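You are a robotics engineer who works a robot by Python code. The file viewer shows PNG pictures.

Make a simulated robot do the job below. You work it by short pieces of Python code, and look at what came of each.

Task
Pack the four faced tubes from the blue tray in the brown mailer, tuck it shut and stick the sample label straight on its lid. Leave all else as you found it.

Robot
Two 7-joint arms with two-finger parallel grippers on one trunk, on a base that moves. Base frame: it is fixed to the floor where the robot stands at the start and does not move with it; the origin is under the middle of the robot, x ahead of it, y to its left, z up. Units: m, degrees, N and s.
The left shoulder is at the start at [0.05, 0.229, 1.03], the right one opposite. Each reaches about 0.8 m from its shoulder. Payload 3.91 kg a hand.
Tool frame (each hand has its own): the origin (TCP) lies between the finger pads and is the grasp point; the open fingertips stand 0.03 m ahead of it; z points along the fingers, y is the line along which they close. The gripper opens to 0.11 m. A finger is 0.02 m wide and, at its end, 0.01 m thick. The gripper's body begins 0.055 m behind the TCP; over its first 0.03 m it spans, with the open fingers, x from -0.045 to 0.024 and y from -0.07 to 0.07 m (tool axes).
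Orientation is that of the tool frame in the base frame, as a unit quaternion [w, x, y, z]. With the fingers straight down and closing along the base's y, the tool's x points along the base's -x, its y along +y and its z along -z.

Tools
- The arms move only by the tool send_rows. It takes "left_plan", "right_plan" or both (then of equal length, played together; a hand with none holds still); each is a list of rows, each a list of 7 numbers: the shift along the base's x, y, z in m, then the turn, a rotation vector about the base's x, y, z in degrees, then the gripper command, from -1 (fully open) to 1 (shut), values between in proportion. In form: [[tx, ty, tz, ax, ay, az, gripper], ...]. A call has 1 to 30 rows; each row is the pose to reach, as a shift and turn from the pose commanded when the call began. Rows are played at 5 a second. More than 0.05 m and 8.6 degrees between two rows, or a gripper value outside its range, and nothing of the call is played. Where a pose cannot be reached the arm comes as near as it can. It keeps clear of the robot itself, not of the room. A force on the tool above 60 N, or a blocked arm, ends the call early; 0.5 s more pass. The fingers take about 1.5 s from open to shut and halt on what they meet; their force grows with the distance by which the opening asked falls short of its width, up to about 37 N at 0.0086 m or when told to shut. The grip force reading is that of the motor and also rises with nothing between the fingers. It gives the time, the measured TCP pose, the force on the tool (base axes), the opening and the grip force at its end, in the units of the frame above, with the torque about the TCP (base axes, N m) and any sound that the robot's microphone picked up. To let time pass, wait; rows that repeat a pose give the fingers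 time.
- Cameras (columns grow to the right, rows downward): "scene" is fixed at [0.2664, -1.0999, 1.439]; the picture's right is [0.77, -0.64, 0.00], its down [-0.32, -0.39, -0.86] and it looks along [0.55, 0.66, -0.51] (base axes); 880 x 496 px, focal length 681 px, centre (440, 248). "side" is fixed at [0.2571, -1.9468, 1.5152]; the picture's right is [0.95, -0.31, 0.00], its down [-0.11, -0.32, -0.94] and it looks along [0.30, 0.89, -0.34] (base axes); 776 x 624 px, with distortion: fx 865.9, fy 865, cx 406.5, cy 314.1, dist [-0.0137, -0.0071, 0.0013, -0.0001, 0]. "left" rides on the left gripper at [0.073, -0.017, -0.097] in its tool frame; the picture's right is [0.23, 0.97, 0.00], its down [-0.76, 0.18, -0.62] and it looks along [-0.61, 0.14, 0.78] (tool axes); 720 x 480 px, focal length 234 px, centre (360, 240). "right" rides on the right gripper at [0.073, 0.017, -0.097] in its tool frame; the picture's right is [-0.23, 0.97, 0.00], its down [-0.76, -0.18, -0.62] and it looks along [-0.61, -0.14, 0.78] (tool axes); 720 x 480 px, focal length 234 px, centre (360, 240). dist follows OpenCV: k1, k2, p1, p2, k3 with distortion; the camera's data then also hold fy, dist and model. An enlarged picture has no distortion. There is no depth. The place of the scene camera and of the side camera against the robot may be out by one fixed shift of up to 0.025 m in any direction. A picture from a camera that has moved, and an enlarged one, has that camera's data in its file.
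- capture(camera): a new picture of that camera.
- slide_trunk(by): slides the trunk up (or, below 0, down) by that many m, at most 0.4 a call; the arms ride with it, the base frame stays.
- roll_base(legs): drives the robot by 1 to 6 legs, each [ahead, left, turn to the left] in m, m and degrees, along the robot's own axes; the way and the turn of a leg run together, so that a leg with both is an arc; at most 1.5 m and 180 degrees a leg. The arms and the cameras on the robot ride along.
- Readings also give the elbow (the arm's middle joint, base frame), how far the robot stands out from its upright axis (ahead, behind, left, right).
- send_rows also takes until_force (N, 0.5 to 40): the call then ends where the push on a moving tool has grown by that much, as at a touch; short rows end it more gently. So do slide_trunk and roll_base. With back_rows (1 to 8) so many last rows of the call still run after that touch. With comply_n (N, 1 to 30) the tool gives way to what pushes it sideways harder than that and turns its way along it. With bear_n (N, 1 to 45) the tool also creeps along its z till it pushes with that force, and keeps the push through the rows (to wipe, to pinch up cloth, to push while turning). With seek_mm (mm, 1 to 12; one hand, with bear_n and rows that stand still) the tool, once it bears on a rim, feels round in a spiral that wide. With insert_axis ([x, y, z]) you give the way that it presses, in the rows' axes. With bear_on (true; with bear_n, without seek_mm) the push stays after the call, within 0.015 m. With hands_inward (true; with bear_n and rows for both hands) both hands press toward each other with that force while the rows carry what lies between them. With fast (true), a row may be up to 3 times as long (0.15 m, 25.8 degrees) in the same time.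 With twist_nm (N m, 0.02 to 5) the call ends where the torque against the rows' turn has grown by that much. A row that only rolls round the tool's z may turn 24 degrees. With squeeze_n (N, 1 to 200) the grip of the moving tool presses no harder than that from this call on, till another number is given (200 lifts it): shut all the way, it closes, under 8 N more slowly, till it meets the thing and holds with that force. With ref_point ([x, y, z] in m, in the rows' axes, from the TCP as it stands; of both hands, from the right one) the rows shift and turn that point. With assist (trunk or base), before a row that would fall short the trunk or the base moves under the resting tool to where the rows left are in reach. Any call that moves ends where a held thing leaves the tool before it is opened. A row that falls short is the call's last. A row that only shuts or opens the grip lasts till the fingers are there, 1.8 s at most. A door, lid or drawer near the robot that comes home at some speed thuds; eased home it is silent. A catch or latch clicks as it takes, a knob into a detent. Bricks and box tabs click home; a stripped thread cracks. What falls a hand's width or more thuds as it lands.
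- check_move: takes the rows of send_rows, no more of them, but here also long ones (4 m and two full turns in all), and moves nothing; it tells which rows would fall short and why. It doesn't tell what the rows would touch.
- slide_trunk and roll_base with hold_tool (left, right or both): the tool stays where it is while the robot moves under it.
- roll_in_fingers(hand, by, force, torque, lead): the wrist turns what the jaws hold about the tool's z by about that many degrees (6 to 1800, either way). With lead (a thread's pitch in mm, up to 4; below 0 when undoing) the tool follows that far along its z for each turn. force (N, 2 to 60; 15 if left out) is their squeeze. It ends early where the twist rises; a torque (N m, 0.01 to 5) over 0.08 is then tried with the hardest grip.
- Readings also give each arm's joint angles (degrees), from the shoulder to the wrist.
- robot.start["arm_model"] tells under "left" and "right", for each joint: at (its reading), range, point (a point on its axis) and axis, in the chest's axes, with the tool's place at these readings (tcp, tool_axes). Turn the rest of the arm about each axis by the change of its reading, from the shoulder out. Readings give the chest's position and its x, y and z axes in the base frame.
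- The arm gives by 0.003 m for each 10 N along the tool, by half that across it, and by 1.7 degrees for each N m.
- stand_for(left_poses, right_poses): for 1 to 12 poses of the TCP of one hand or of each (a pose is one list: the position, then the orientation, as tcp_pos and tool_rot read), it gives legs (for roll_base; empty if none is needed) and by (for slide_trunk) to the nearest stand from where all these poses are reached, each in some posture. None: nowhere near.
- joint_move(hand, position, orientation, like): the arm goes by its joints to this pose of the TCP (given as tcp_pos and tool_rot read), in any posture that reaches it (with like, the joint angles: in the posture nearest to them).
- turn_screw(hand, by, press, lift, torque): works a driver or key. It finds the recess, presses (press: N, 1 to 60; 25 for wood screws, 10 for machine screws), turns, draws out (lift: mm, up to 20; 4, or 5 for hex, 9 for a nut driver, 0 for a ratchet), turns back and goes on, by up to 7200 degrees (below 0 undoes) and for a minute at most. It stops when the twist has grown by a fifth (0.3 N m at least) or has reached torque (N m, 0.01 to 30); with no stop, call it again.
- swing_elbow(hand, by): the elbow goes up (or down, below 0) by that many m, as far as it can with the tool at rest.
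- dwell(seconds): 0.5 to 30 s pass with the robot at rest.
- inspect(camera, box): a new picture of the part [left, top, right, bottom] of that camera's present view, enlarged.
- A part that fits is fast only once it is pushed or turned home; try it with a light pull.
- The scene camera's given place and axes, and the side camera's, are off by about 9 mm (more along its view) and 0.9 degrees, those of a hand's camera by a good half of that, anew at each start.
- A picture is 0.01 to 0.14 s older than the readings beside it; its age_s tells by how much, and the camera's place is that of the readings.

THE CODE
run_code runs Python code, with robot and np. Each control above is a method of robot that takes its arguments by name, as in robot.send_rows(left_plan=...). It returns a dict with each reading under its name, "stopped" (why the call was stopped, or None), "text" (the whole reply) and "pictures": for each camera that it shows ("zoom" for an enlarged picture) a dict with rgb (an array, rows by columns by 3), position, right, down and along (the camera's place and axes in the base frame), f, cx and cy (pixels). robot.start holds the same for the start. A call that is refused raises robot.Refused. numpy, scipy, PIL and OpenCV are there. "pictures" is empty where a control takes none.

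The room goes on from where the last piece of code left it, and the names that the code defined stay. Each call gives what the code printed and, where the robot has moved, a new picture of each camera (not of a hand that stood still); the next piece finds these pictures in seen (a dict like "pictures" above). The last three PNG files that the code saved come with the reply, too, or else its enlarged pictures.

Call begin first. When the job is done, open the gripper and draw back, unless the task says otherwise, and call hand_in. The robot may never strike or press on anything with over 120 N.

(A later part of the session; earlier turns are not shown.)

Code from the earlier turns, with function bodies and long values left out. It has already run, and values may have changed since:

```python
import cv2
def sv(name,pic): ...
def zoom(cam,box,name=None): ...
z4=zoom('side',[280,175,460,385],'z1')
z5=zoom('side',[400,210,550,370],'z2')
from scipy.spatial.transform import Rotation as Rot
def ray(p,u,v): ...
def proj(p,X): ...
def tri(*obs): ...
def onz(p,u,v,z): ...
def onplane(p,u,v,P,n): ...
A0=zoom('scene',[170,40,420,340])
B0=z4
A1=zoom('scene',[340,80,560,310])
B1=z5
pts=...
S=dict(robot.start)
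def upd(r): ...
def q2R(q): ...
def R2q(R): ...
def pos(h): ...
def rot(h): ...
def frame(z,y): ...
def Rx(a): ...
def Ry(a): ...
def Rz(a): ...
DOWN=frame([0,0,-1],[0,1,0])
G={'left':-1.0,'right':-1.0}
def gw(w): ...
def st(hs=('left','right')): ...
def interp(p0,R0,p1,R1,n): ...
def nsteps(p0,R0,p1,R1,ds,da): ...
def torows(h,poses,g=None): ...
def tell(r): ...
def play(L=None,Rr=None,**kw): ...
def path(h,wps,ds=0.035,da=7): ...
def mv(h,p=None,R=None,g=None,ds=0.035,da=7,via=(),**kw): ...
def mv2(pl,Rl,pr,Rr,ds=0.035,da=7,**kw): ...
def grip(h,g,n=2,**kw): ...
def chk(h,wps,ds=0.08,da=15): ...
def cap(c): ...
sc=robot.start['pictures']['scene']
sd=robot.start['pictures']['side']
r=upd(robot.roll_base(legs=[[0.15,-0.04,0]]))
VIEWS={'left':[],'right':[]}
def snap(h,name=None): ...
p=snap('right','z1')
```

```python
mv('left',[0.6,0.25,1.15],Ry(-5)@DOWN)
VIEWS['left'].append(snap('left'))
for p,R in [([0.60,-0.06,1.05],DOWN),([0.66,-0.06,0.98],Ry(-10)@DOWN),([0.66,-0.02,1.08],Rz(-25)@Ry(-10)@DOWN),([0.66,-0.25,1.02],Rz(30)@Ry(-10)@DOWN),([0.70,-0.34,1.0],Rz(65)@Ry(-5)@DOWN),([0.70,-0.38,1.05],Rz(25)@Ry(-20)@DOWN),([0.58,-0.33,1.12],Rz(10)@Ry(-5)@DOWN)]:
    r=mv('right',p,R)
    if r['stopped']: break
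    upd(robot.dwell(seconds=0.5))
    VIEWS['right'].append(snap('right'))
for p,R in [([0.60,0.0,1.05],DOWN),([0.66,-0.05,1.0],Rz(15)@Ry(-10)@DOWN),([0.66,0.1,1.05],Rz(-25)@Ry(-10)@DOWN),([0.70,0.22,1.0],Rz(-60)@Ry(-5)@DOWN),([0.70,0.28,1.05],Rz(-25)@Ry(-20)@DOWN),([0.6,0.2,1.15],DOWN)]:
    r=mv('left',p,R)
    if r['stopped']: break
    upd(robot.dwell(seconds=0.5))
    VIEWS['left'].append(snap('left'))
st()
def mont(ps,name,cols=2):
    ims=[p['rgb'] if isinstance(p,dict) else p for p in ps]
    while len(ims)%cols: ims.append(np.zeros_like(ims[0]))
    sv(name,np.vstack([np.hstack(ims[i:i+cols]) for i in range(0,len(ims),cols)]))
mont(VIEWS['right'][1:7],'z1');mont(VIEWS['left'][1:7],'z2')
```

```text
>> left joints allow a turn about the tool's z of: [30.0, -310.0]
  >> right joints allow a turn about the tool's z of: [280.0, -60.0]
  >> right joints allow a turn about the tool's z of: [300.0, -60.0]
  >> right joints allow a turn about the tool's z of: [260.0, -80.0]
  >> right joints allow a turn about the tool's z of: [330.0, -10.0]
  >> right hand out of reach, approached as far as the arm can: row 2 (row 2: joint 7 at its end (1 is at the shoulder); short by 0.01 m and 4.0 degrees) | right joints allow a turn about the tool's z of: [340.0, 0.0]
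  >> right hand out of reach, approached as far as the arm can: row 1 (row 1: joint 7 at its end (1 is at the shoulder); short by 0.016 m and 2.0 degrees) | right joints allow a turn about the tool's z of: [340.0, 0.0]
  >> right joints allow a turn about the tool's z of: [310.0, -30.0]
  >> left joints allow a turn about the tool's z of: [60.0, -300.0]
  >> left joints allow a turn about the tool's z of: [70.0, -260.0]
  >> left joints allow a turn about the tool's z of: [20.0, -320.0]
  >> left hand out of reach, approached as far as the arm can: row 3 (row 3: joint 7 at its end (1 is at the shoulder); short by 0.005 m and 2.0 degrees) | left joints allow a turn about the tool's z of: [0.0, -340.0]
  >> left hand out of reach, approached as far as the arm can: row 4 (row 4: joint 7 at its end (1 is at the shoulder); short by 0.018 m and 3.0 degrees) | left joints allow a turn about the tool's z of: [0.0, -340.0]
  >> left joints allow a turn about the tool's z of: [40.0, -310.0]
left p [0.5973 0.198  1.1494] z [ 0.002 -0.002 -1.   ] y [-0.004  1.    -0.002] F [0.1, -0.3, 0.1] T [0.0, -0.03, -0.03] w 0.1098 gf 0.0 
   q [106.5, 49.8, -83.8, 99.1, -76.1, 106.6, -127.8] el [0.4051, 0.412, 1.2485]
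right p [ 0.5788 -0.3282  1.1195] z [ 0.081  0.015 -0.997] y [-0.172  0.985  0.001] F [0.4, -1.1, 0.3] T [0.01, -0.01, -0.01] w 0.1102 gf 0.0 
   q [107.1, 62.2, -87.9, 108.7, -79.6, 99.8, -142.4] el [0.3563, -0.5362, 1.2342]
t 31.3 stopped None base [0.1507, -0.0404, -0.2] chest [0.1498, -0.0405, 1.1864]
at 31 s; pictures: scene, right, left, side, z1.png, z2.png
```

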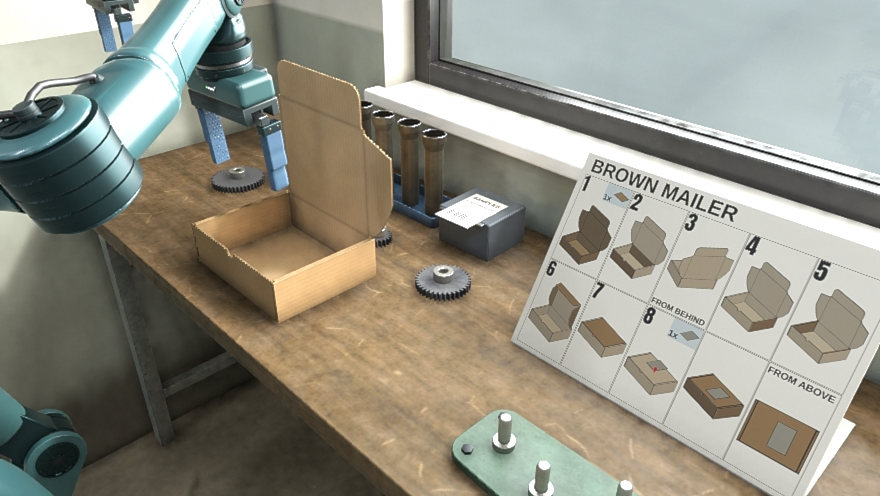

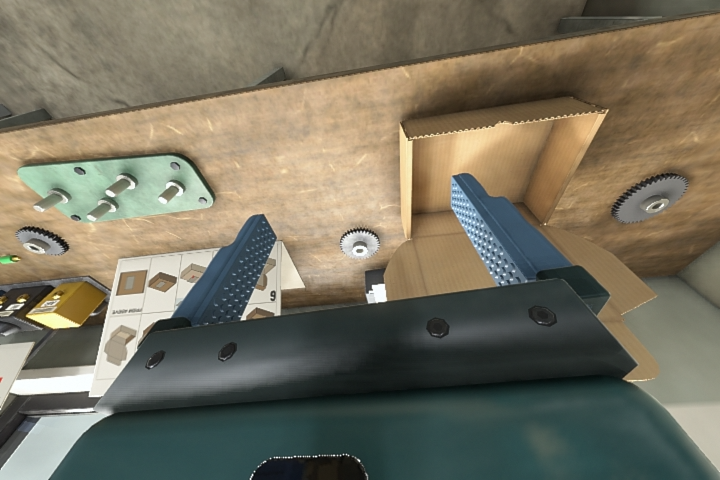

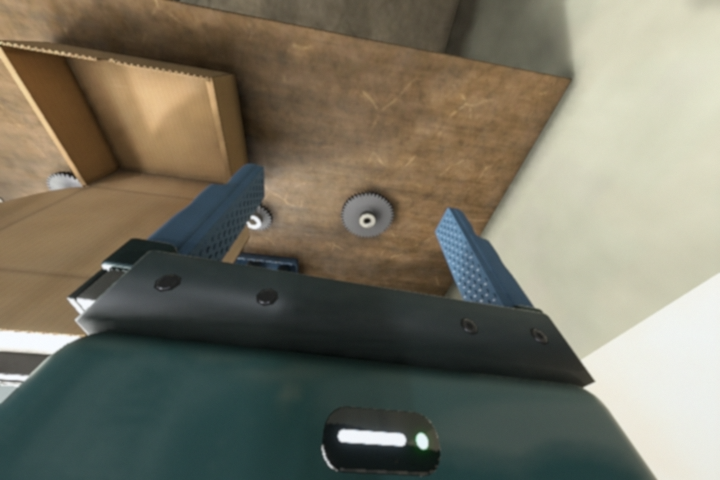

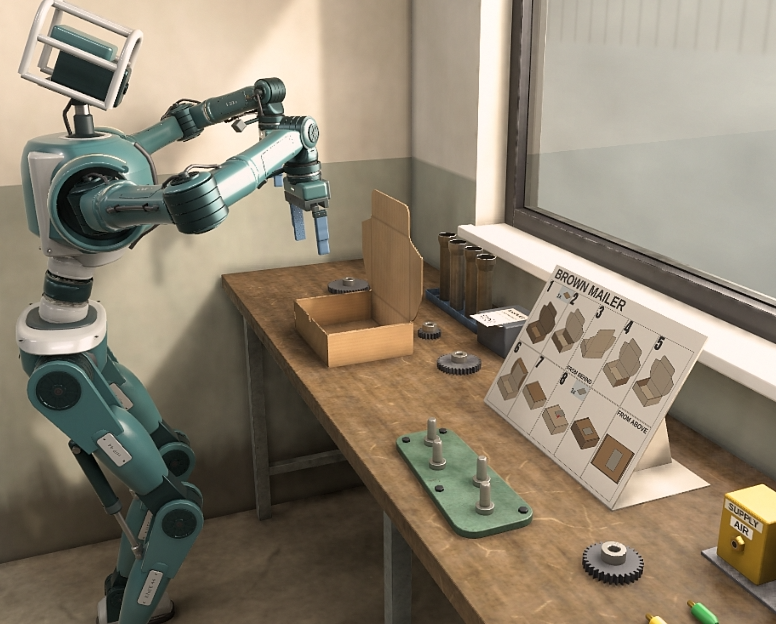

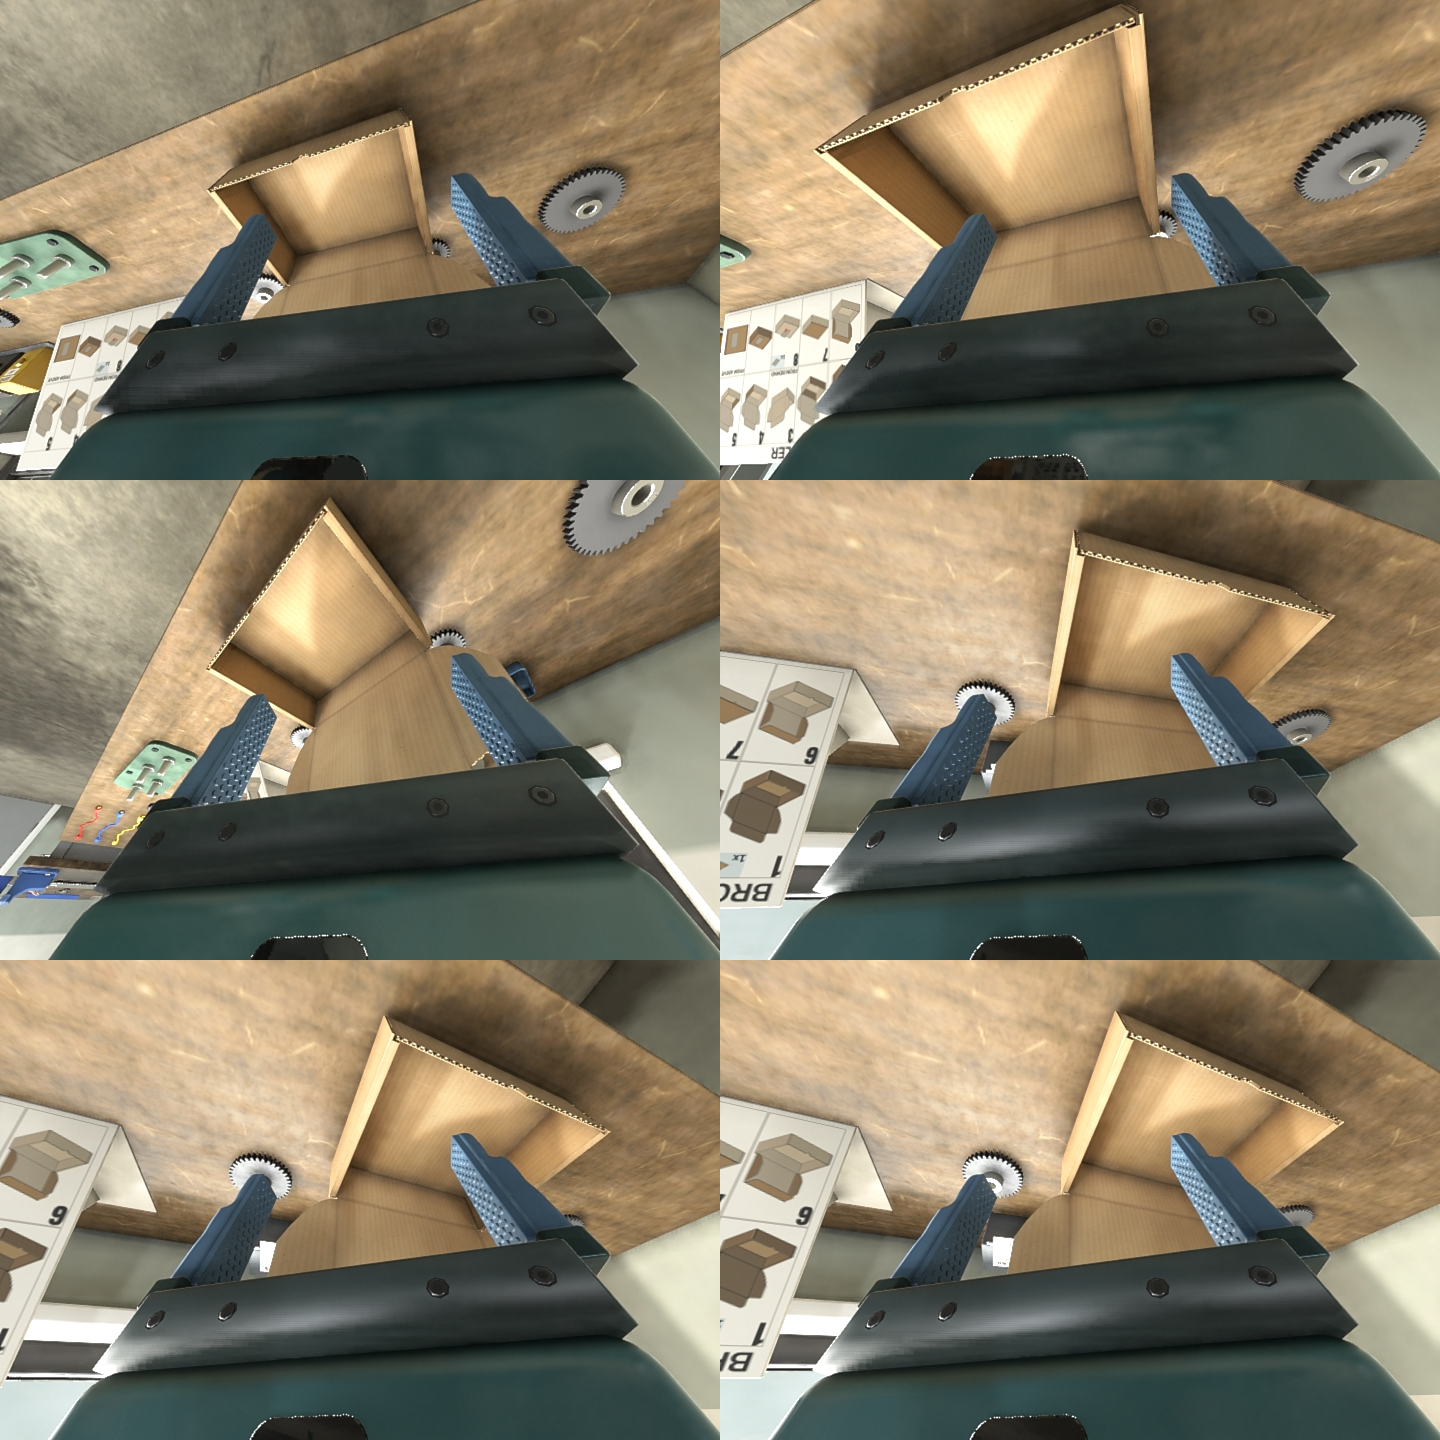

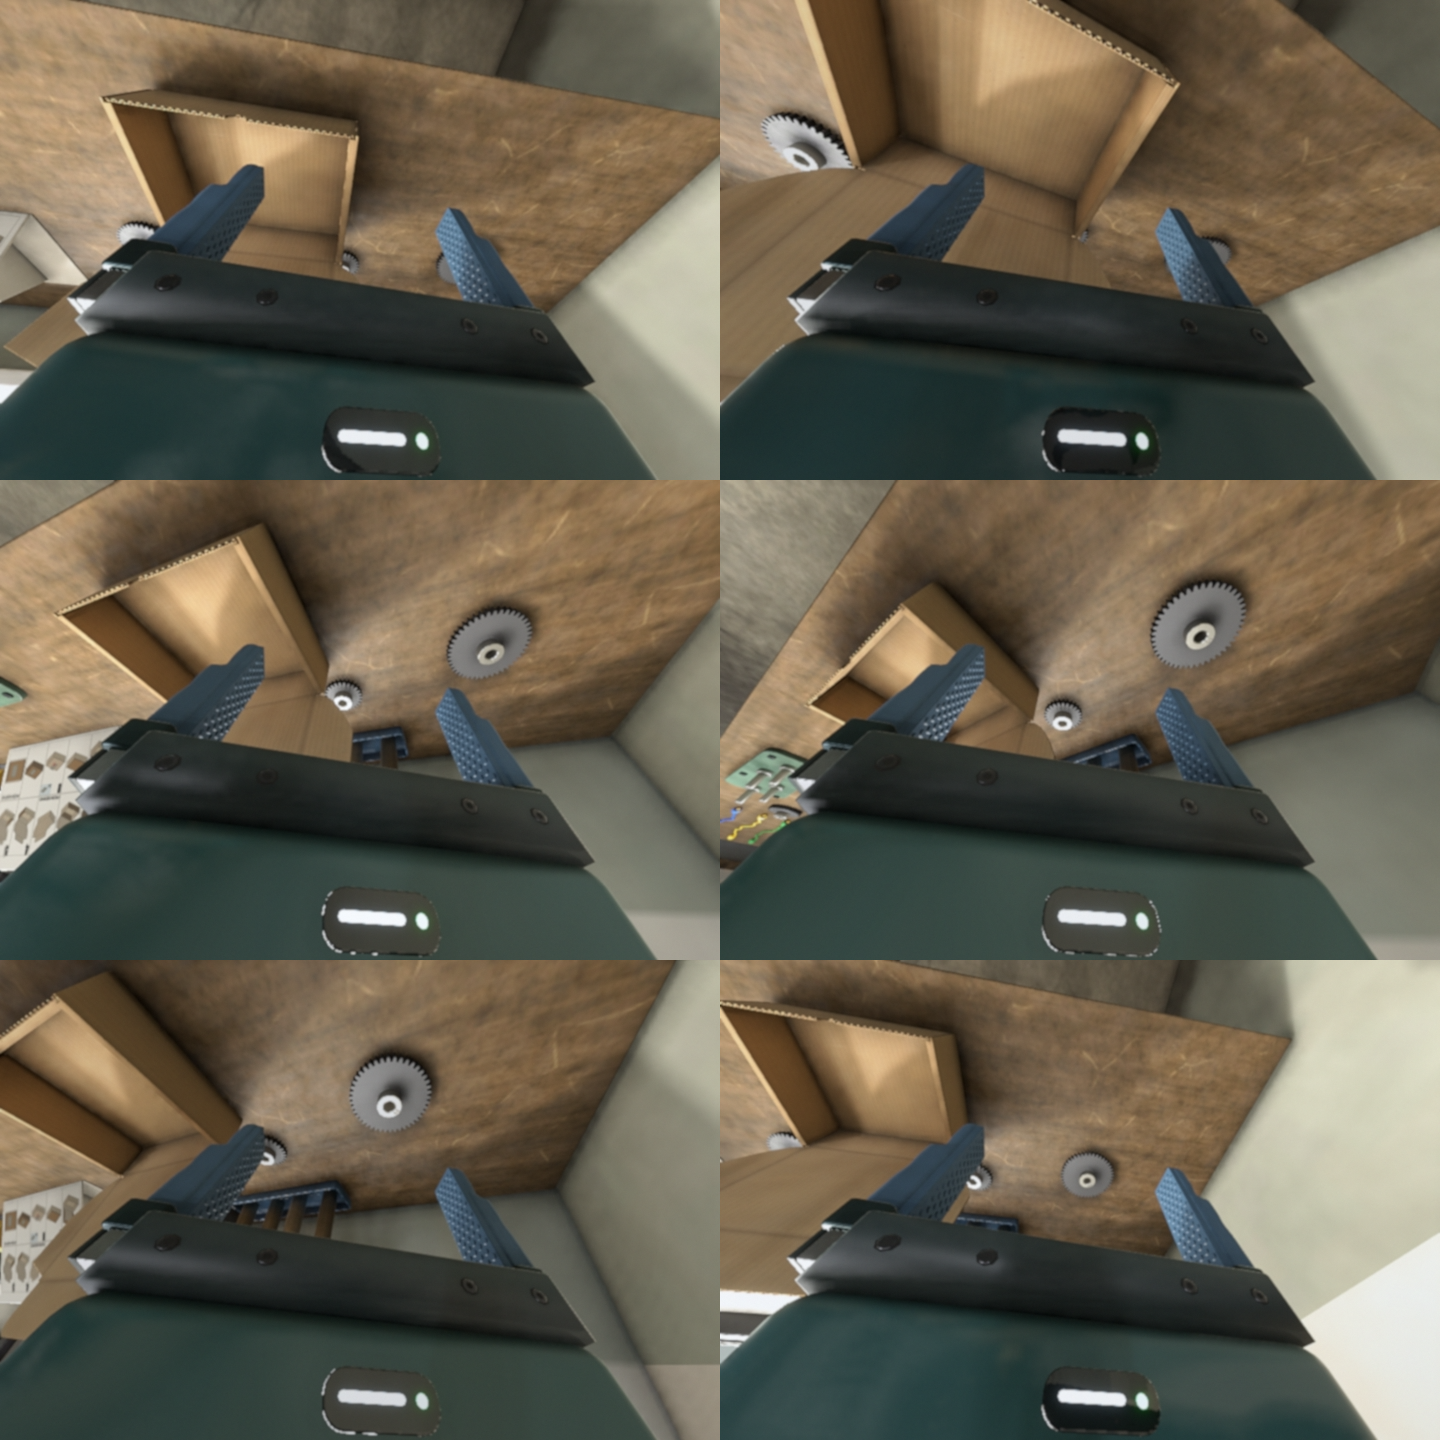

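```python
from scipy.optimize import least_squares
CAL={c:np.zeros(6) for c in ('left','right','scene','side')}
def cor(p,c=None,cal=None):
    c=c or p['h'];x=(cal or CAL)[c]
    Rc=np.column_stack([p['right'],p['down'],p['along']])
    U,_,Vt=np.linalg.svd(Rc);Rc=U@Vt
    R2=Rc@Rot.from_rotvec(x[3:]).as_matrix()
    q=dict(p);q['position']=np.array(p['position'])+Rc@x[:3];q['right'],q['down'],q['along']=R2.T
    return q
def projN(p,X):
    d=np.atleast_2d(X)-p['position'];z=d@p['along'];x=d@p['right']/z;y=d@p['down']/z
    if p.get('dist') is not None:
        k1,k2,p1,p2,k3=p['dist'];r2=x*x+y*y;k=1+k1*r2+k2*r2**2+k3*r2**3
        x,y=x*k+2*p1*x*y+p2*(r2+2*x*x),y*k+p1*(r2+2*y*y)+2*p2*x*y
    return np.column_stack([p['cx']+p['f']*x,p['cy']+p.get('fy',p['f'])*y]),z
def onzN(p,uv,z):
    x=(uv[:,0]-p['cx'])/p['f'];y=(uv[:,1]-p['cy'])/p.get('fy',p['f'])
    d=p['along']+x[:,None]*p['right']+y[:,None]*p['down']
    return p['position']+d*((z-p['position'][2])/d[:,2])[:,None]
MASK={}
m=np.full((480,720),255,np.uint8);cv2.fillPoly(m,[np.array([(0,480),(95,400),(140,320),(170,305),(245,205),(285,210),(260,310),(490,280),(440,200),(448,165),(480,168),(560,255),(620,285),(645,370),(720,450),(720,480)])],0);MASK['right']=m
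m=np.full((480,720),255,np.uint8);cv2.fillPoly(m,[np.array([(0,390),(60,300),(120,235),(205,175),(245,158),(275,165),(270,205),(235,255),(455,285),(428,230),(445,200),(490,230),(545,300),(600,375),(670,480),(0,480)])],0);MASK['left']=m
def ortho(p,z,xr,yr,res=0.001,mask=None):
    xs=np.arange(xr[1],xr[0],-res);ys=np.arange(yr[1],yr[0],-res)
    X,Y=np.meshgrid(xs,ys,indexing='ij');P=np.column_stack([X.ravel(),Y.ravel(),np.full(X.size,z)])
    uv,d=projN(p,P);uv[d<0.02]=-100
    mx=(uv[:,0]-0.5).reshape(X.shape).astype(np.float32);my=(uv[:,1]-0.5).reshape(X.shape).astype(np.float32)
    im=cv2.remap(p['rgb'],mx,my,cv2.INTER_CUBIC)
    mk=cv2.remap(mask if mask is not None else np.full(p['rgb'].shape[:2],255,np.uint8),mx,my,cv2.INTER_NEAREST)
    return im,mk,xs,ys
FX=[]
for c,b in [('scene',[40,110,330,300]),('scene',[230,230,560,430]),('scene',[330,330,700,496]),('side',[215,250,420,400]),('side',[280,330,520,520])]:
    p=dict(zoom(c,b));p['h']=c;FX.append(p)
ALL=VIEWS['right']+VIEWS['left']+FX
ZT=0.75
def matches(search):
    O=[]
    for p in ALL:
        im,mk,xs,ys=ortho(cor(p),ZT,(0.52,1.13),(-0.8,0.56),0.001,MASK.get(p['h']))
        g=np.log(im.astype(np.float32).mean(2)+10);g=cv2.GaussianBlur(g,(0,0),1.8)-cv2.GaussianBlur(g,(0,0),7)
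        f=im.astype(float);wood=(f[...,0]>f[...,2]*1.15)&(mk>0)
        # mask out box and its occlusion
        q=cor(p);bm=np.full(p['rgb'].shape[:2],255,np.uint8)
        for poly in ([(x,y,z) for x in (0.62,0.87) for y in (-0.24,0.12) for z in (0.74,0.84)],[(x,y,z) for x in (0.82,0.87) for y in (-0.29,0.17) for z in (0.8,1.11)]):
            uv,d=projN(q,np.array(poly))
            if (d>0.01).all(): cv2.fillConvexPoly(bm,cv2.convexHull(np.clip(uv,-5000,5000).astype(np.int32)),0)
        bm2=ortho(q,ZT,(0.52,1.13),(-0.8,0.56),0.001,bm)[1]
        O.append((g,cv2.blur((wood&(bm2>0)).astype(np.float32),(61,61))>0.985))
    M=[];h=24
    for i in range(len(ALL)):
        for j in range(i+1,len(ALL)):
            if ALL[i]['h']==ALL[j]['h'] and ALL[i]['h'] in('scene','side'): continue
            for r_ in range(h+search,len(xs)-h-search,30):
                for c_ in range(h+search,len(ys)-h-search,30):
                    if not(O[i][1][r_,c_] and O[j][1][r_,c_]): continue
                    cc=cv2.matchTemplate(O[j][0][r_-h-search:r_+h+search+1,c_-h-search:c_+h+search+1],O[i][0][r_-h:r_+h+1,c_-h:c_+h+1],cv2.TM_CCOEFF_NORMED)
                    a,b=np.unravel_index(cc.argmax(),cc.shape)
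                    if cc[a,b]<0.72 or a in(0,2*search) or b in (0,2*search): continue
                    da=0.5*(cc[a-1,b]-cc[a+1,b])/(cc[a-1,b]-2*cc[a,b]+cc[a+1,b]);db=0.5*(cc[a,b-1]-cc[a,b+1])/(cc[a,b-1]-2*cc[a,b]+cc[a,b+1])
                    Pi=np.array([xs[r_],ys[c_],ZT]);Pj=Pi-0.001*np.array([a+da-search,b+db-search,0])
                    M.append((i,j,*projN(cor(ALL[i]),Pi)[0][0],*projN(cor(ALL[j]),Pj)[0][0]))
    return np.array(M)
def solve(M):
    global ZT
    names=list(CAL)
    def res(x):
        cal={c:x[6*k:6*k+6] for k,c in enumerate(names)};z=x[24]
        Pa=np.zeros((len(M),3));Pb=Pa.copy()
        for i,p in enumerate(ALL):
            q=cor(p,cal=cal);a=M[:,0]==i;b=M[:,1]==i
            if a.any():Pa[a]=onzN(q,M[a,2:4],z)
            if b.any():Pb[b]=onzN(q,M[b,4:6],z)
        pri=np.concatenate([np.r_[x[6*k:6*k+3]/(0.004 if k<2 else 0.015),x[6*k+3:6*k+6]/0.012] for k in range(4)])
        return np.r_[((Pa-Pb)[:,:2]/0.001).ravel(),pri]
    s=least_squares(res,np.r_[np.concatenate([CAL[c] for c in names]),ZT],loss='soft_l1',x_scale=0.01)
    for k,c in enumerate(names): CAL[c]=s.x[6*k:6*k+6];print(c,s.x[6*k:6*k+3]*1000,np.degrees(s.x[6*k+3:6*k+6]))
    ZT=s.x[24];e=np.linalg.norm(s.fun[:-24].reshape(-1,2),axis=1);print('ZT',ZT,len(M),'med',np.median(e),np.percentile(e,90))
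    return e
M=matches(30);e=solve(M);M=matches(8);e=solve(M)
print([int(((M[:,0]==i)|(M[:,1]==i)).sum()) for i in range(len(ALL))])
print([round(float(np.median(e[(M[:,0]==i)|(M[:,1]==i)])),2) for i in range(len(ALL))])
sv('z1',np.zeros((8,8,3),np.uint8))
```

```text
left [1.7516 5.9474 3.3622] [ 0.4523 -0.1387 -0.2842]
right [ 3.4225 -1.5548  5.1897] [-0.1563  0.1335 -0.5623]
scene [-68.236  -18.8753  51.2439] [ 0.2059  1.4866 -1.6366]
side [-47.3879 -41.6877  43.837 ] [-0.1509  0.4772 -0.6355]
ZT 0.7992325931379367 2777 med 1.2477884589857122 3.366846507320884
left [1.4098 5.4649 3.3827] [ 0.4113 -0.1614 -0.2151]
right [ 3.3446 -1.8995  5.0756] [-0.1629  0.063  -0.4988]
scene [-60.2622 -11.8925  48.6422] [ 0.5226  1.266  -1.7264]
side [-39.991  -38.6556  38.6943] [-0.0918  0.3318 -0.6376]
ZT 0.7992839457703251 4824 med 1.39456378001249 3.5692138563437767
[506, 803, 407, 253, 632, 652, 652, 662, 731, 661, 483, 680, 500, 416, 620, 289, 65, 56, 453, 127]
[1.05, 1.87, 1.54, 1.51, 1.2, 1.39, 2.17, 1.09, 1.4, 1.09, 1.21, 1.22, 1.26, 1.73, 1.0, 1.93, 0.78, 0.54, 2.69, 0.76]
at 31 s; pictures: z1.png
```

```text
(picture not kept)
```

```python
def draw(p,pts=(),lines=(),col=(255,0,0),im=None):
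    im=(p['rgb'] if im is None else im).copy()
    for X in pts:
        u=projN(p,np.array(X,float))[0][0]-0.5;cv2.drawMarker(im,(int(round(u[0])),int(round(u[1]))),col,cv2.MARKER_CROSS,9,1)
    for a,b in lines:
        uv,d=projN(p,np.array([a,b],float))
        if (d>0.005).all(): cv2.line(im,tuple(np.round((uv[0]-0.5)*16).astype(int).tolist()),tuple(np.round((uv[1]-0.5)*16).astype(int).tolist()),col,1,cv2.LINE_AA,4)
    return im
def tips(h):
    w=S[h+'_width']/2
    return [pos(h)+rot(h)@np.array([x,s*(w+t),0.03]) for x in(-0.01,0.01) for s in(-1,1) for t in (0,0.01)]
def zc(c,box):
    p=dict(zoom(c,box));p['h']=c;return p
a=zc('scene',[170,90,330,200]);b=zc('side',[260,170,360,270])
sv('z1',draw(cor(a),tips('right'),col=(0,255,0),im=draw(a,tips('right'))))
sv('z2',draw(cor(b),tips('right'),col=(0,255,0),im=draw(b,tips('right'))))
V=[cor(p) for p in VIEWS['right']]
print('FR',tri((V[0],296,91),(V[1],209,189),(V[2],95,151),(V[3],207,188),(V[7],400,122)))
print('FL',tri((V[1],412,121),(V[2],423,14),(V[4],615,136),(V[7],608,110)))
print('gear',tri((V[0],669,114),(V[1],589,209),(V[2],645,171),(V[3],640,16),(V[7],656,205)))
A0['h']='scene';B0['h']='side'
pts={'FR top':((406,400),(263,478)),'FR bot':((414,465),(266,575)),'FL top':((271,304),(162,374)),'BR top':((571,328),(515,439)),'BR bot':((574,390),(517,536)),'BL top':((430,250),(391,345)),'BLin bot':((436,306),(391,427)),
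'lidL crease':((416,97),(392,123)),'lidR crease':((552,150),(508,192)),'wingR tip':((599,195),(545,250)),'wingL tip':((386,103),(364,139)),'notch':((334,357),(210,436)),'gear big':((344,214),(324,311))}
for k,(a,b) in pts.items(): print(k,*tri((cor(A0),*a),(cor(B0),*b)))
```

```text
FR (array([ 0.6205, -0.2654,  0.8649]), np.float64(0.01633568890784561))
FL (array([ 0.5994, -0.0012,  0.8755]), np.float64(0.0007219516823731173))
gear (array([0.7997, 0.2645, 0.8252]), np.float64(0.0006128838058793428))
FR top [ 0.6189 -0.2386  0.8779] 0.0006553459646410307
FR bot [ 0.6214 -0.2348  0.8029] 0.0003898419639427731
FL top [0.5964 0.0031 0.877 ] 0.0006001667384838956
BR top [ 0.8126 -0.2159  0.8777] 0.0012746782435616316
BR bot [ 0.8172 -0.2123  0.8   ] 0.00017892369709218838
BL top [0.7895 0.0267 0.8755] 0.00029894348269619614
BLin bot [0.7874 0.0192 0.8077] 9.124647396102646e-06
lidL crease [0.7894 0.0276 1.0556] 0.00414272248509812
lidR crease [ 0.815  -0.185   1.0546] 0.0020014156064048568
wingR tip [ 0.8202 -0.2518  1.0303] 0.0014537240905487356
wingL tip [0.7859 0.0939 1.0294] 0.0017493560365508855
notch [ 0.6088 -0.1123  0.8653] 0.0005718832273494579
gear big [0.7995 0.2773 0.8275] 0.0003245144480912068
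at 31 s; pictures: z1.png, z2.png
```

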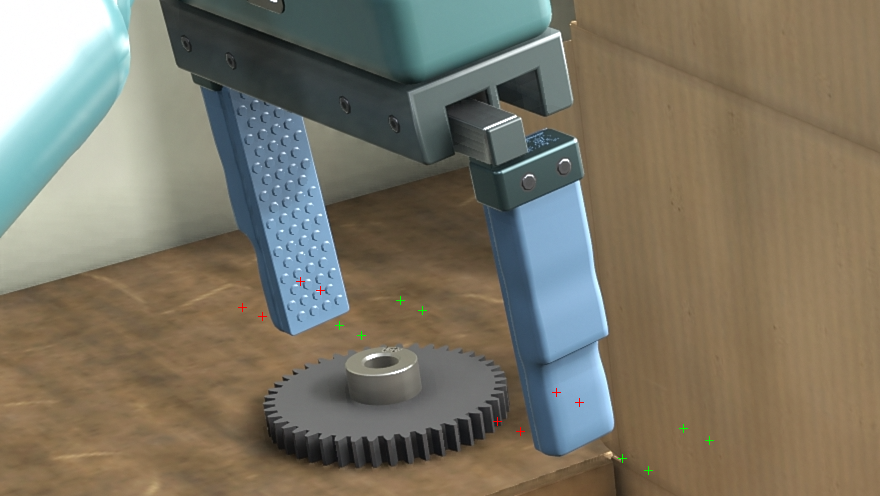

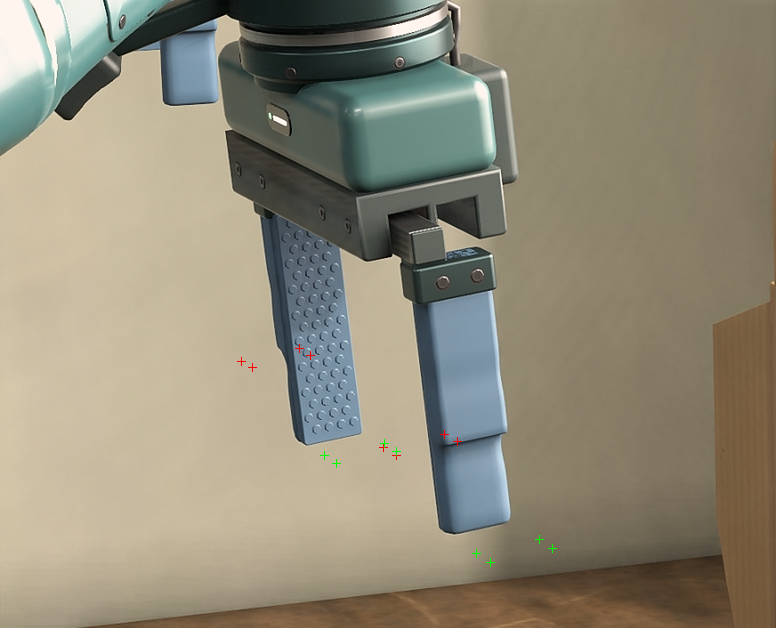

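```python
Aa=dict(zc('scene',[170,90,330,200]));Bb=dict(zc('side',[260,170,360,270]))
TP,TR=pos('right'),rot('right')
KN=[(Aa,292,334,TP+TR@[0.01,0.055,0.03]),(Aa,350,311,TP+TR@[-0.01,0.055,0.03]),(Aa,553,456,TP+TR@[0.009,-0.064,0.03]),(Aa,615,431,TP+TR@[-0.009,-0.064,0.03]),
(Bb,303,443,TP+TR@[0.01,0.055,0.03]),(Bb,362,433,TP+TR@[-0.01,0.055,0.03]),(Bb,452,534,TP+TR@[0.009,-0.064,0.03]),(Bb,511,525,TP+TR@[-0.009,-0.064,0.03])]
VR=VIEWS['right'];VL=VIEWS['left']
FREE={'FL':[(VR[1],412,121),(VR[2],423,14),(VR[4],615,136),(VR[7],608,110),(A0,270,304),(B0,161,374)],
'gear':[(VR[0],669,114),(VR[1],589,209),(VR[2],645,171),(VR[3],640,16),(VR[7],656,205),(A0,344,214),(B0,324,311),(VL[3],490,174),(VL[4],480,156),(VL[5],389,146),(VL[6],367,220)],
'wingL':[(VR[0],627,242),(VR[7],656,297),(A0,385,103),(B0,364,139)],
'wingR':[(VR[0],320,296),(A0,601,195),(B0,546,250)],
'gear2':[(VR[0],318,219),(VR[7],359,249),(A0,685,382),(B0,654,536),(VL[2],82,157)]}
for k,(a,b) in pts.items():
    if k not in ('FL top','gear big','wingR tip','wingL tip'): FREE[k]=[(A0,*a),(B0,*b)]
def solve2(M,wm=0.35):
    global ZT
    names=list(CAL)
    def res(x):
        cal={c:x[6*k:6*k+6] for k,c in enumerate(names)};z=x[24]
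        Pa=np.zeros((len(M),3));Pb=Pa.copy()
        for i,p in enumerate(ALL):
            q=cor(p,cal=cal);a=M[:,0]==i;b=M[:,1]==i
            if a.any():Pa[a]=onzN(q,M[a,2:4],z)
            if b.any():Pb[b]=onzN(q,M[b,4:6],z)
        pri=np.concatenate([np.r_[x[6*k:6*k+3]/(0.004 if k<2 else 0.015),x[6*k+3:6*k+6]/0.012] for k in range(4)])
        ex=[]
        for p,u,v,X in KN:
            o,d=ray(cor(p,cal=cal),u,v);ex+=list(np.cross(X-o,d)/0.0003)
        for k,ob in FREE.items():
            ob=[(cor(p,cal=cal),u,v) for p,u,v in ob];X=tri(*ob)[0]
            for p,u,v in ob:
                o,d=ray(p,u,v);ex+=list(np.cross(X-o,d)/0.0005)
        return np.r_[((Pa-Pb)[:,:2]/0.001).ravel()*wm,ex,pri]
    s=least_squares(res,np.r_[np.concatenate([CAL[c] for c in names]),ZT],loss='soft_l1',x_scale=0.01)
    for k,c in enumerate(names): CAL[c]=s.x[6*k:6*k+6];print(c,s.x[6*k:6*k+3]*1000,np.degrees(s.x[6*k+3:6*k+6]))
    ZT=s.x[24];e=np.linalg.norm(s.fun[:2*len(M)].reshape(-1,2),axis=1)/wm;print('ZT',ZT,len(M),'med',np.median(e),np.percentile(e,90))
    return e
e=solve2(M,0.15);M=matches(14);e=solve2(M,0.2)
print([int(((M[:,0]==i)|(M[:,1]==i)).sum()) for i in range(len(ALL))])
print([round(float(np.median(e[(M[:,0]==i)|(M[:,1]==i)])),2) for i in range(len(ALL))])
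for k,ob in FREE.items(): print(k,*tri(*[(cor(p),u,v) for p,u,v in ob]))
for p,u,v,X in KN: print(proj(cor(p),X)-[u,v])
ims=[ortho(cor(p),ZT,(0.5,1.1),(-0.7,0.5),0.0015)[0] for p in (VR[7],VL[6],FX[1],FX[3])]
mont(ims,'z1')
```

```text
left [0.3722 6.0776 3.9073] [ 0.4934 -0.0678 -0.2986]
right [ 1.9148 -1.3542  6.284 ] [-0.1431  0.1845 -0.5909]
scene [-17.3587 -16.0254  46.5536] [-0.1973 -0.2933 -0.4249]
side [ -9.7378 -21.9051  50.6041] [ 0.2174 -0.4283  0.0444]
ZT 0.7987982235676219 4824 med 1.57277407855165 3.5176541686283174
left [0.9263 5.8377 3.1502] [ 0.4191 -0.0885 -0.2357]
right [ 3.1174 -1.5191  5.4029] [-0.1598  0.1212 -0.5235]
scene [-12.1359 -11.4589  22.9389] [-0.0486 -0.1689 -0.4716]
side [ -5.3774 -14.7945  20.2302] [ 0.3786 -0.441  -0.009 ]
ZT 0.7995343336105445 4584 med 1.269038359515872 2.9419660769909077
[507, 743, 419, 207, 628, 653, 651, 576, 685, 582, 457, 663, 420, 417, 534, 299, 100, 92, 430, 105]
[1.01, 1.74, 1.43, 1.55, 1.07, 1.51, 2.11, 1.07, 1.29, 0.98, 1.19, 1.2, 1.26, 1.85, 0.96, 0.8, 1.31, 1.09, 1.11, 0.92]
FL [ 0.5999 -0.0011  0.8748] 0.0007136866405492926
gear [0.7974 0.2613 0.8292] 0.002248106128671798
wingL [0.7861 0.062  1.0368] 0.0016011610267065478
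wingR [ 0.8202 -0.2937  1.035 ] 0.0011070512875605172
gear2 [ 0.8863 -0.3353  0.8275] 0.004065839297283098
FR top [ 0.6225 -0.2604  0.8779] 0.0003572077058650086
FR bot [ 0.6233 -0.2558  0.8023] 0.00042560660766343176
BR top [ 0.8121 -0.2472  0.8801] 0.0004983097454988853
BR bot [ 0.8158 -0.2412  0.8016] 0.00024214015161426315
BL top [0.7896 0.0034 0.878 ] 0.0005167731705153654
BLin bot [ 0.7868 -0.0015  0.809 ] 5.355205144419931e-05
lidL crease [ 0.7887 -0.0103  1.0626] 0.001575731694280261
lidR crease [ 0.8145 -0.2255  1.0598] 0.00037916526457687266
notch [ 0.6123 -0.1268  0.8642] 0.00023068553187708012
[-0.7137  2.0545]
[ 0.945  -1.1996]
[3.6136 0.7371]
[-3.823  -1.4937]
[0.8855 2.1908]
[ 0.8512 -0.4343]
[-0.6746  0.4146]
[-4.0087 -3.0542]
at 31 s; pictures: z1.png
```

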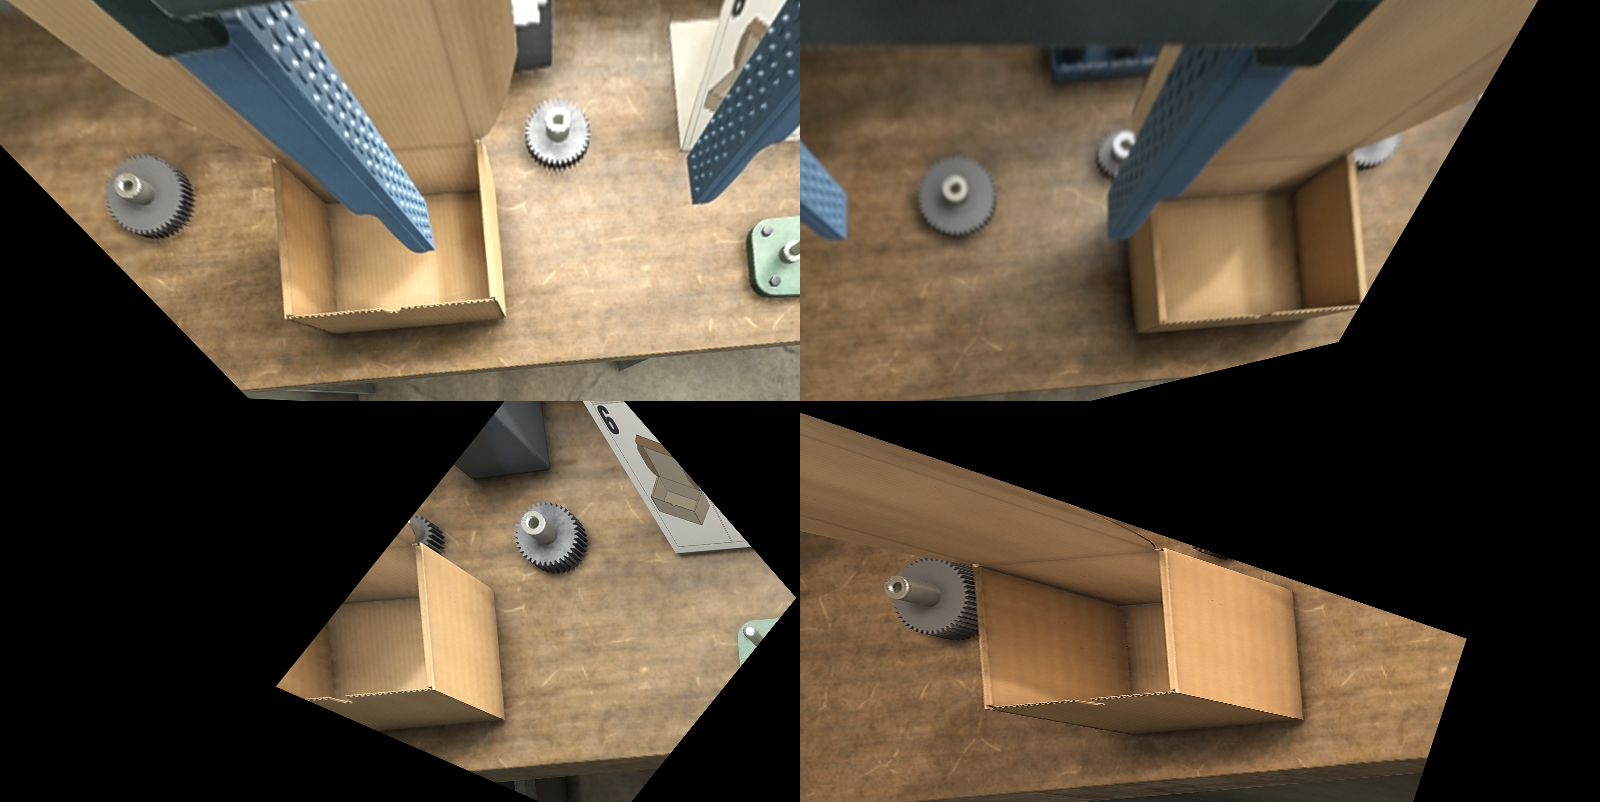

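```python
M=matches(8);e=solve2(M,0.2)
for k,ob in FREE.items(): print(k,*tri(*[(cor(p),u,v) for p,u,v in ob]))
A1['h']='scene';B1['h']='side'
pts2={'t4':((406,117),(430,184)),'t3':((352,91),(382,151)),'t2':((296,73),(321,125)),'lab FL':((408,286),(367,414)),'lab FR':((476,320),(436,456)),'lab BL':((497,245),(535,387)),'disp FRb':((522,390),(503,581)),'gear':((425,410),(325,564)),'sill':((257,22),(322,63))}
for k,(a,b) in pts2.items(): print(k,*tri((cor(A1),*a),(cor(B1),*b)))
TA=zc('scene',[350,90,470,240]);TB=zc('side',[415,220,515,335]);sv('z1',TA);sv('z2',TB)
```

```text
left [1.166  4.8604 3.1626] [ 0.3576 -0.098  -0.2124]
right [ 3.0886 -2.54    5.4521] [-0.203   0.1173 -0.499 ]
scene [-10.4929 -11.3625  18.1857] [-0.0558 -0.1646 -0.5323]
side [ -2.6636 -14.012   11.2668] [ 0.3842 -0.4816 -0.0713]
ZT 0.7990171165609494 6158 med 1.164858846158911 2.81672846330957
FL [ 0.5996 -0.001   0.8741] 0.0006956257414192923
gear [0.7974 0.2615 0.8286] 0.0025363267262382685
wingL [0.7866 0.0629 1.0364] 0.0011718078350585238
wingR [ 0.8213 -0.294   1.0346] 0.001564974186164262
gear2 [ 0.8876 -0.3358  0.8261] 0.004527325926606132
FR top [ 0.6231 -0.2604  0.8768] 0.00034114634757636045
FR bot [ 0.6239 -0.256   0.8009] 0.0004018917974159335
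BR top [ 0.8135 -0.2473  0.8793] 0.0005184168902089304
BR bot [ 0.8172 -0.2413  0.8004] 0.00026868762269122707
BL top [0.7905 0.004  0.8773] 0.0004989547676854993
BLin bot [ 0.7877 -0.001   0.808 ] 3.373225364755322e-05
lidL crease [ 0.7895 -0.0095  1.0628] 0.001605506567908709
lidR crease [ 0.8159 -0.2253  1.0599] 0.0003800552888754166
notch [ 0.6126 -0.1264  0.8632] 0.00022298808485349953
t4 [ 1.0291 -0.1378  0.9779] 0.0003518261617514547
t3 [ 1.0314 -0.057   0.9775] 2.661900412006592e-05
t2 [1.0177 0.0114 0.9783] 0.00029457184937883954
lab FL [ 0.954  -0.2335  0.875 ] 0.0009019225034568691
lab FR [ 0.964  -0.3089  0.8733] 0.0006426539951651277
lab BL [ 1.0637 -0.222   0.8754] 0.0006424370926180857
disp FRb [ 0.9983 -0.3297  0.8033] 0.0003100563601721542
gear [ 0.8898 -0.3347  0.8291] 0.0002713825898879108
sill [1.0772 0.1648 0.9779] 0.00024440042111595973
at 31 s; pictures: z1.png, z2.png
```

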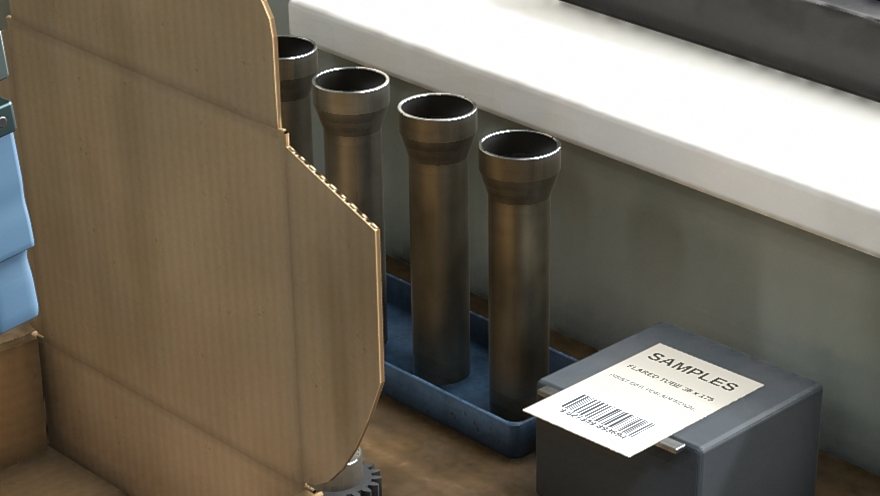

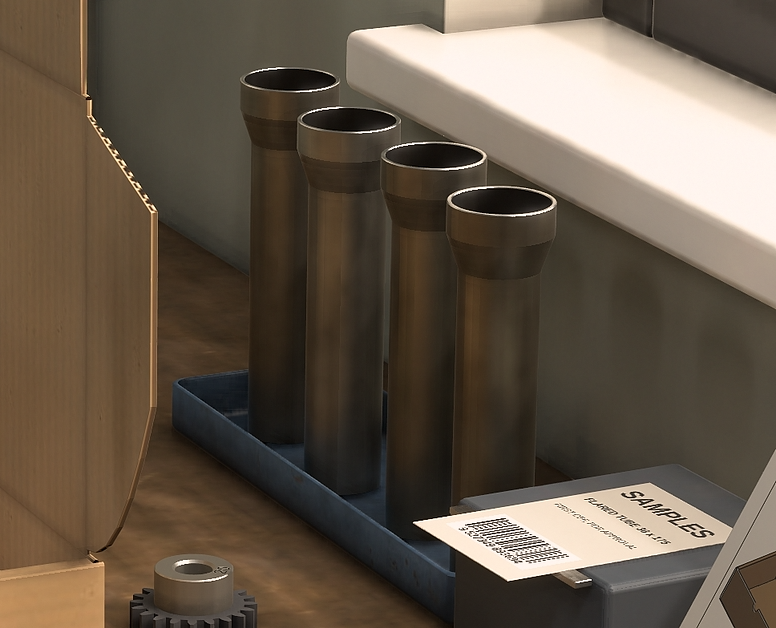

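```python
TUB={}
for k,(a,b) in {'t4':((520,144),(502,201)),'t3':((437,107),(434,156)),'t2':((351,80),(349,120))}.items():
    TUB[k]=tri((cor(TA),*a),(cor(TB),*b))[0];print(k,TUB[k])
TUB['t1']=onz(cor(TB),290,80,0.978);print(TUB['t1'])
def wid(p,u0,u1,v,X): return np.linalg.norm(onplane(cor(p),u0,v,X,p['along'])-onplane(cor(p),u1,v,X,p['along']))
print('flare',wid(TB,447,557,205,TUB['t4']),wid(TA,478,562,147,TUB['t4']),'body',wid(TB,457,541,300,TUB['t4']-[0,0,0.04]))
sd=dict(cap('side'));sd['h']='side'
for u,v in [(104,325),(102,385),(150,440),(204,520),(168,200),(130,290)]: print(u,v,onplane(cor(sd),u,v,[0,-0.15,0],[0,1,0]),onplane(cor(sd),u,v,[0,-0.04,0],[0,1,0]))
AM=robot.start['arm_model']
def fk(h,q):
    m=AM[h];R=np.eye(3);t=np.zeros(3);P=[];Ax=[]
    for i in range(7):
        p=np.array(m['point'][i]);a=np.array(m['axis'][i]);P.append(R@p+t);Ax.append(R@a)
        Ri=Rot.from_rotvec(a*np.radians(q[i]-m['at'][i])).as_matrix()
        t=R@(p-Ri@p)+t;R=R@Ri
    return R@np.array(m['tcp'])+t,R@np.array(m['tool_axes']).T,np.array(P),np.array(Ax)
def chest(): return np.array(S['chest position'],float),np.array(S['chest axes'],float).T
def ik(h,p,R,q0,ch=None,it=80,center=0.02):
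    c,Rc=ch or chest();p=Rc.T@(np.array(p)-c);R=Rc.T@R
    lo,hi=np.array(AM[h]['range']).T;q=np.array(q0,float)
    for _ in range(it):
        pt,Rt,P,Ax=fk(h,q);e=np.r_[p-pt,0.2*Rot.from_matrix(R@Rt.T).as_rotvec()]
        J=np.vstack([np.cross(Ax,pt-P).T,0.2*Ax.T])
        Ji=J.T@np.linalg.inv(J@J.T+1e-4*np.eye(6));dq=Ji@e
        u=(q-(lo+hi)/2)/((hi-lo)/2)
        dq+=(np.eye(7)-Ji@J)@(-center*u**7*5)
        dq=np.clip(dq,-0.25,0.25);q=np.clip(q+np.degrees(dq),lo,hi)
    pt,Rt,P,Ax=fk(h,q);e=np.r_[p-pt,0.2*Rot.from_matrix(R@Rt.T).as_rotvec()]
    return q,np.linalg.norm(e),P@Rc.T+c,float(np.minimum(q-lo,hi-q).min())
for h in('left','right'):
    pt,Rt,P,Ax=fk(h,S[h+'_joint angles']);c,Rc=chest();print(h,Rc@pt+c,pos(h),Rc@P[3]+c,S[h+'_elbow'])
print(S['chest axes'],S['stands out'],S['trunk travel left (down, up)'])
```

```text
t4 [ 1.0307 -0.1354  0.9777]
t3 [ 1.0313 -0.0566  0.9771]
t2 [1.0175 0.0116 0.9777]
[1.0169 0.0872 0.978 ]
flare 0.0468989443641601 0.04758534197649913 body 0.036050642857957275
104 325 [ 0.1772 -0.15    0.9109] [ 0.1721 -0.04    0.873 ]
102 385 [ 0.1583 -0.15    0.7785] [ 0.1521 -0.04    0.7324]
150 440 [ 0.242  -0.15    0.6354] [ 0.241  -0.04    0.5805]
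204 520 [ 0.3405 -0.15    0.413 ] [ 0.3455 -0.04    0.3444]
168 200 [ 0.3278 -0.15    1.1619] [ 0.332  -0.04    1.1395]
130 290 [ 0.2358 -0.15    0.9807] [ 0.2343 -0.04    0.9472]
left [0.5979 0.1986 1.1501] [0.5973 0.198  1.1494] [0.4062 0.412  1.2496] [0.4051, 0.412, 1.2485]
right [ 0.5778 -0.3284  1.1207] [ 0.5788 -0.3282  1.1195] [ 0.3539 -0.5347  1.2349] [0.3563, -0.5362, 1.2342]
[[1.0, -0.0015, 0.0], [0.0015, 1.0, -0.0001], [0.0, 0.0001, 1.0]] [0.495, 0.295, 0.518, 0.557] [-0.407, 0.096]
at 31 s; pictures: none, as the robot has not moved
```

```python
YAW=5.18
def chs(x,y,hd,z): return np.array([x,y,z]),Rz(hd)
QL=[106,45,-80,90,-76,106,-120];QR=[105,55,-80,105,-76,105,-120]
def rep(tag,h,p,R,ch,q0=None):
    q,e,P,m=ik(h,p,R,q0 if q0 is not None else (QL if h=='left' else QR),ch)
    print(tag,h,'err %.4f m %.0f'%(e,m),q.round(0),'el',P[3].round(3),'wr',P[5].round(3));return q
for ch in (chs(0.38,-0.06,-15,1.25),):
    for k in ('t1','t2','t3','t4'):
        for lean in (0,15):
            rep(k+' %d'%lean,'left',TUB[k],Rz(YAW)@Ry(-lean)@DOWN,ch)
    RA=Rz(YAW)@Ry(-15)@DOWN
    rep('out','left',[0.95,0.2,1.1],RA,ch)
    rep('over','left',[0.92,0.0,1.34],RA,ch)
    for H in ([0.72,0.05,1.02],[0.68,0.0,1.05],[0.72,-0.02,1.05]):
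        H=np.array(H)
        rep('HA','left',H+[0,0,0.085],RA,ch)
        for yb in (30,45,60): rep('HB%d'%yb,'right',H,Rz(yb)@Ry(-90)@DOWN,ch)
    for y in (-0.21,-0.04): rep('put','right',[0.71,y,0.84],Rz(YAW)@DOWN,ch)
```

```text
t1 0 left err 0.0000 m 35 [  83.   40.  -94.   64.  -91.   80. -135.] el [0.776 0.259 1.22 ] wr [1.017 0.087 1.168]
t1 15 left err 0.0000 m 44 [  83.   46.  -95.   80. -106.   71. -122.] el [0.761 0.293 1.22 ] wr [0.968 0.083 1.162]
t2 0 left err 0.0000 m 35 [  84.   29.  -95.   58.  -90.   80. -131.] el [0.791 0.204 1.218] wr [1.017 0.012 1.168]
t2 15 left err 0.0000 m 43 [  84.   35.  -97.   75. -106.   72. -116.] el [0.784 0.237 1.22 ] wr [0.968 0.007 1.161]
t3 0 left err 0.0000 m 34 [  83.   14.  -94.   40.  -90.   81. -134.] el [0.795 0.123 1.212] wr [ 1.031 -0.057  1.167]
t3 15 left err 0.0000 m 43 [  84.   22.  -97.   62. -104.   72. -117.] el [0.796 0.168 1.217] wr [ 0.982 -0.061  1.161]
t4 0 left err 0.0064 m 2 [  82.  -11.  -91.    4.  -91.   82. -145.] el [ 0.756 -0.003  1.208] wr [ 1.024 -0.132  1.168]
t4 15 left err 0.0000 m 30 [  83.    7.  -97.   45. -103.   73. -118.] el [0.789 0.085 1.212] wr [ 0.982 -0.14   1.161]
out left err 0.0000 m 31 [  96.   71.  -91.  101.  -99.   84. -129.] el [0.677 0.394 1.262] wr [0.901 0.196 1.284]
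over left err 0.0000 m 17 [ 134.   32. -107.   79.  -69.   98. -116.] el [0.719 0.24  1.436] wr [ 0.871 -0.004  1.524]
HA left err 0.0167 m 0 [ 111.   56. -100.  144.  -92.   89.  -70.] el [0.723 0.341 1.313] wr [0.684 0.044 1.292]
HB30 right err 0.1900 m 0 [ 101.  -23. -143.  115. -164.  104.  -28.] el [ 0.672 -0.239  1.287] wr [ 0.587 -0.099  1.035]
HB45 right err 0.2370 m 0 [ 108.  -23. -147.  120. -164.  101.  -16.] el [ 0.667 -0.238  1.319] wr [ 0.589 -0.131  1.049]
HB60 right err 0.0018 m 0 [  24.   12.  -73.  109. -164.   13. -169.] el [ 0.48  -0.374  0.971] wr [ 0.625 -0.115  1.02 ]
HA left err 0.0083 m 0 [121.  40. -99. 144. -80.  86. -57.] el [0.745 0.268 1.375] wr [ 0.637 -0.007  1.321]
HB30 right err 0.1593 m 0 [ 108.  -23. -142.  129. -164.  113.  -23.] el [ 0.666 -0.237  1.321] wr [ 0.543 -0.13   1.068]
HB45 right err 0.2166 m 0 [ 115.  -23. -147.  134. -164.  112.  -11.] el [ 0.656 -0.235  1.353] wr [ 0.546 -0.164  1.082]
HB60 right err 0.0013 m 0 [  21.   23.  -70.  124. -164.   18. -168.] el [ 0.448 -0.422  0.978] wr [ 0.585 -0.165  1.05 ]
HA left err 0.0000 m 7 [ 118.   38. -101.  137.  -83.   86.  -64.] el [0.752 0.261 1.367] wr [ 0.671 -0.024  1.319]
HB30 right err 0.1558 m 0 [ 112.  -23. -147.  127. -164.  107.  -17.] el [ 0.66  -0.236  1.341] wr [ 0.571 -0.147  1.068]
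HB45 right err 0.0422 m 0 [   5.   13.  -56.  123. -164.   24. -172.] el [ 0.39  -0.358  0.947] wr [ 0.586 -0.155  1.051]
HB60 right err 0.0001 m 4 [  30.   26.  -72.  119. -160.   13. -164.] el [ 0.482 -0.445  1.003] wr [ 0.625 -0.185  1.05 ]
put right err 0.0000 m 41 [  68.   24. -106.  102. -117.   71. -115.] el [ 0.598 -0.469  1.134] wr [ 0.71 -0.21  1.03]
put right err 0.0000 m 18 [  64.   -5. -105.   84. -115.   76. -104.] el [ 0.646 -0.322  1.112] wr [ 0.71 -0.04  1.03]
at 31 s; pictures: none, as the robot has not moved
```

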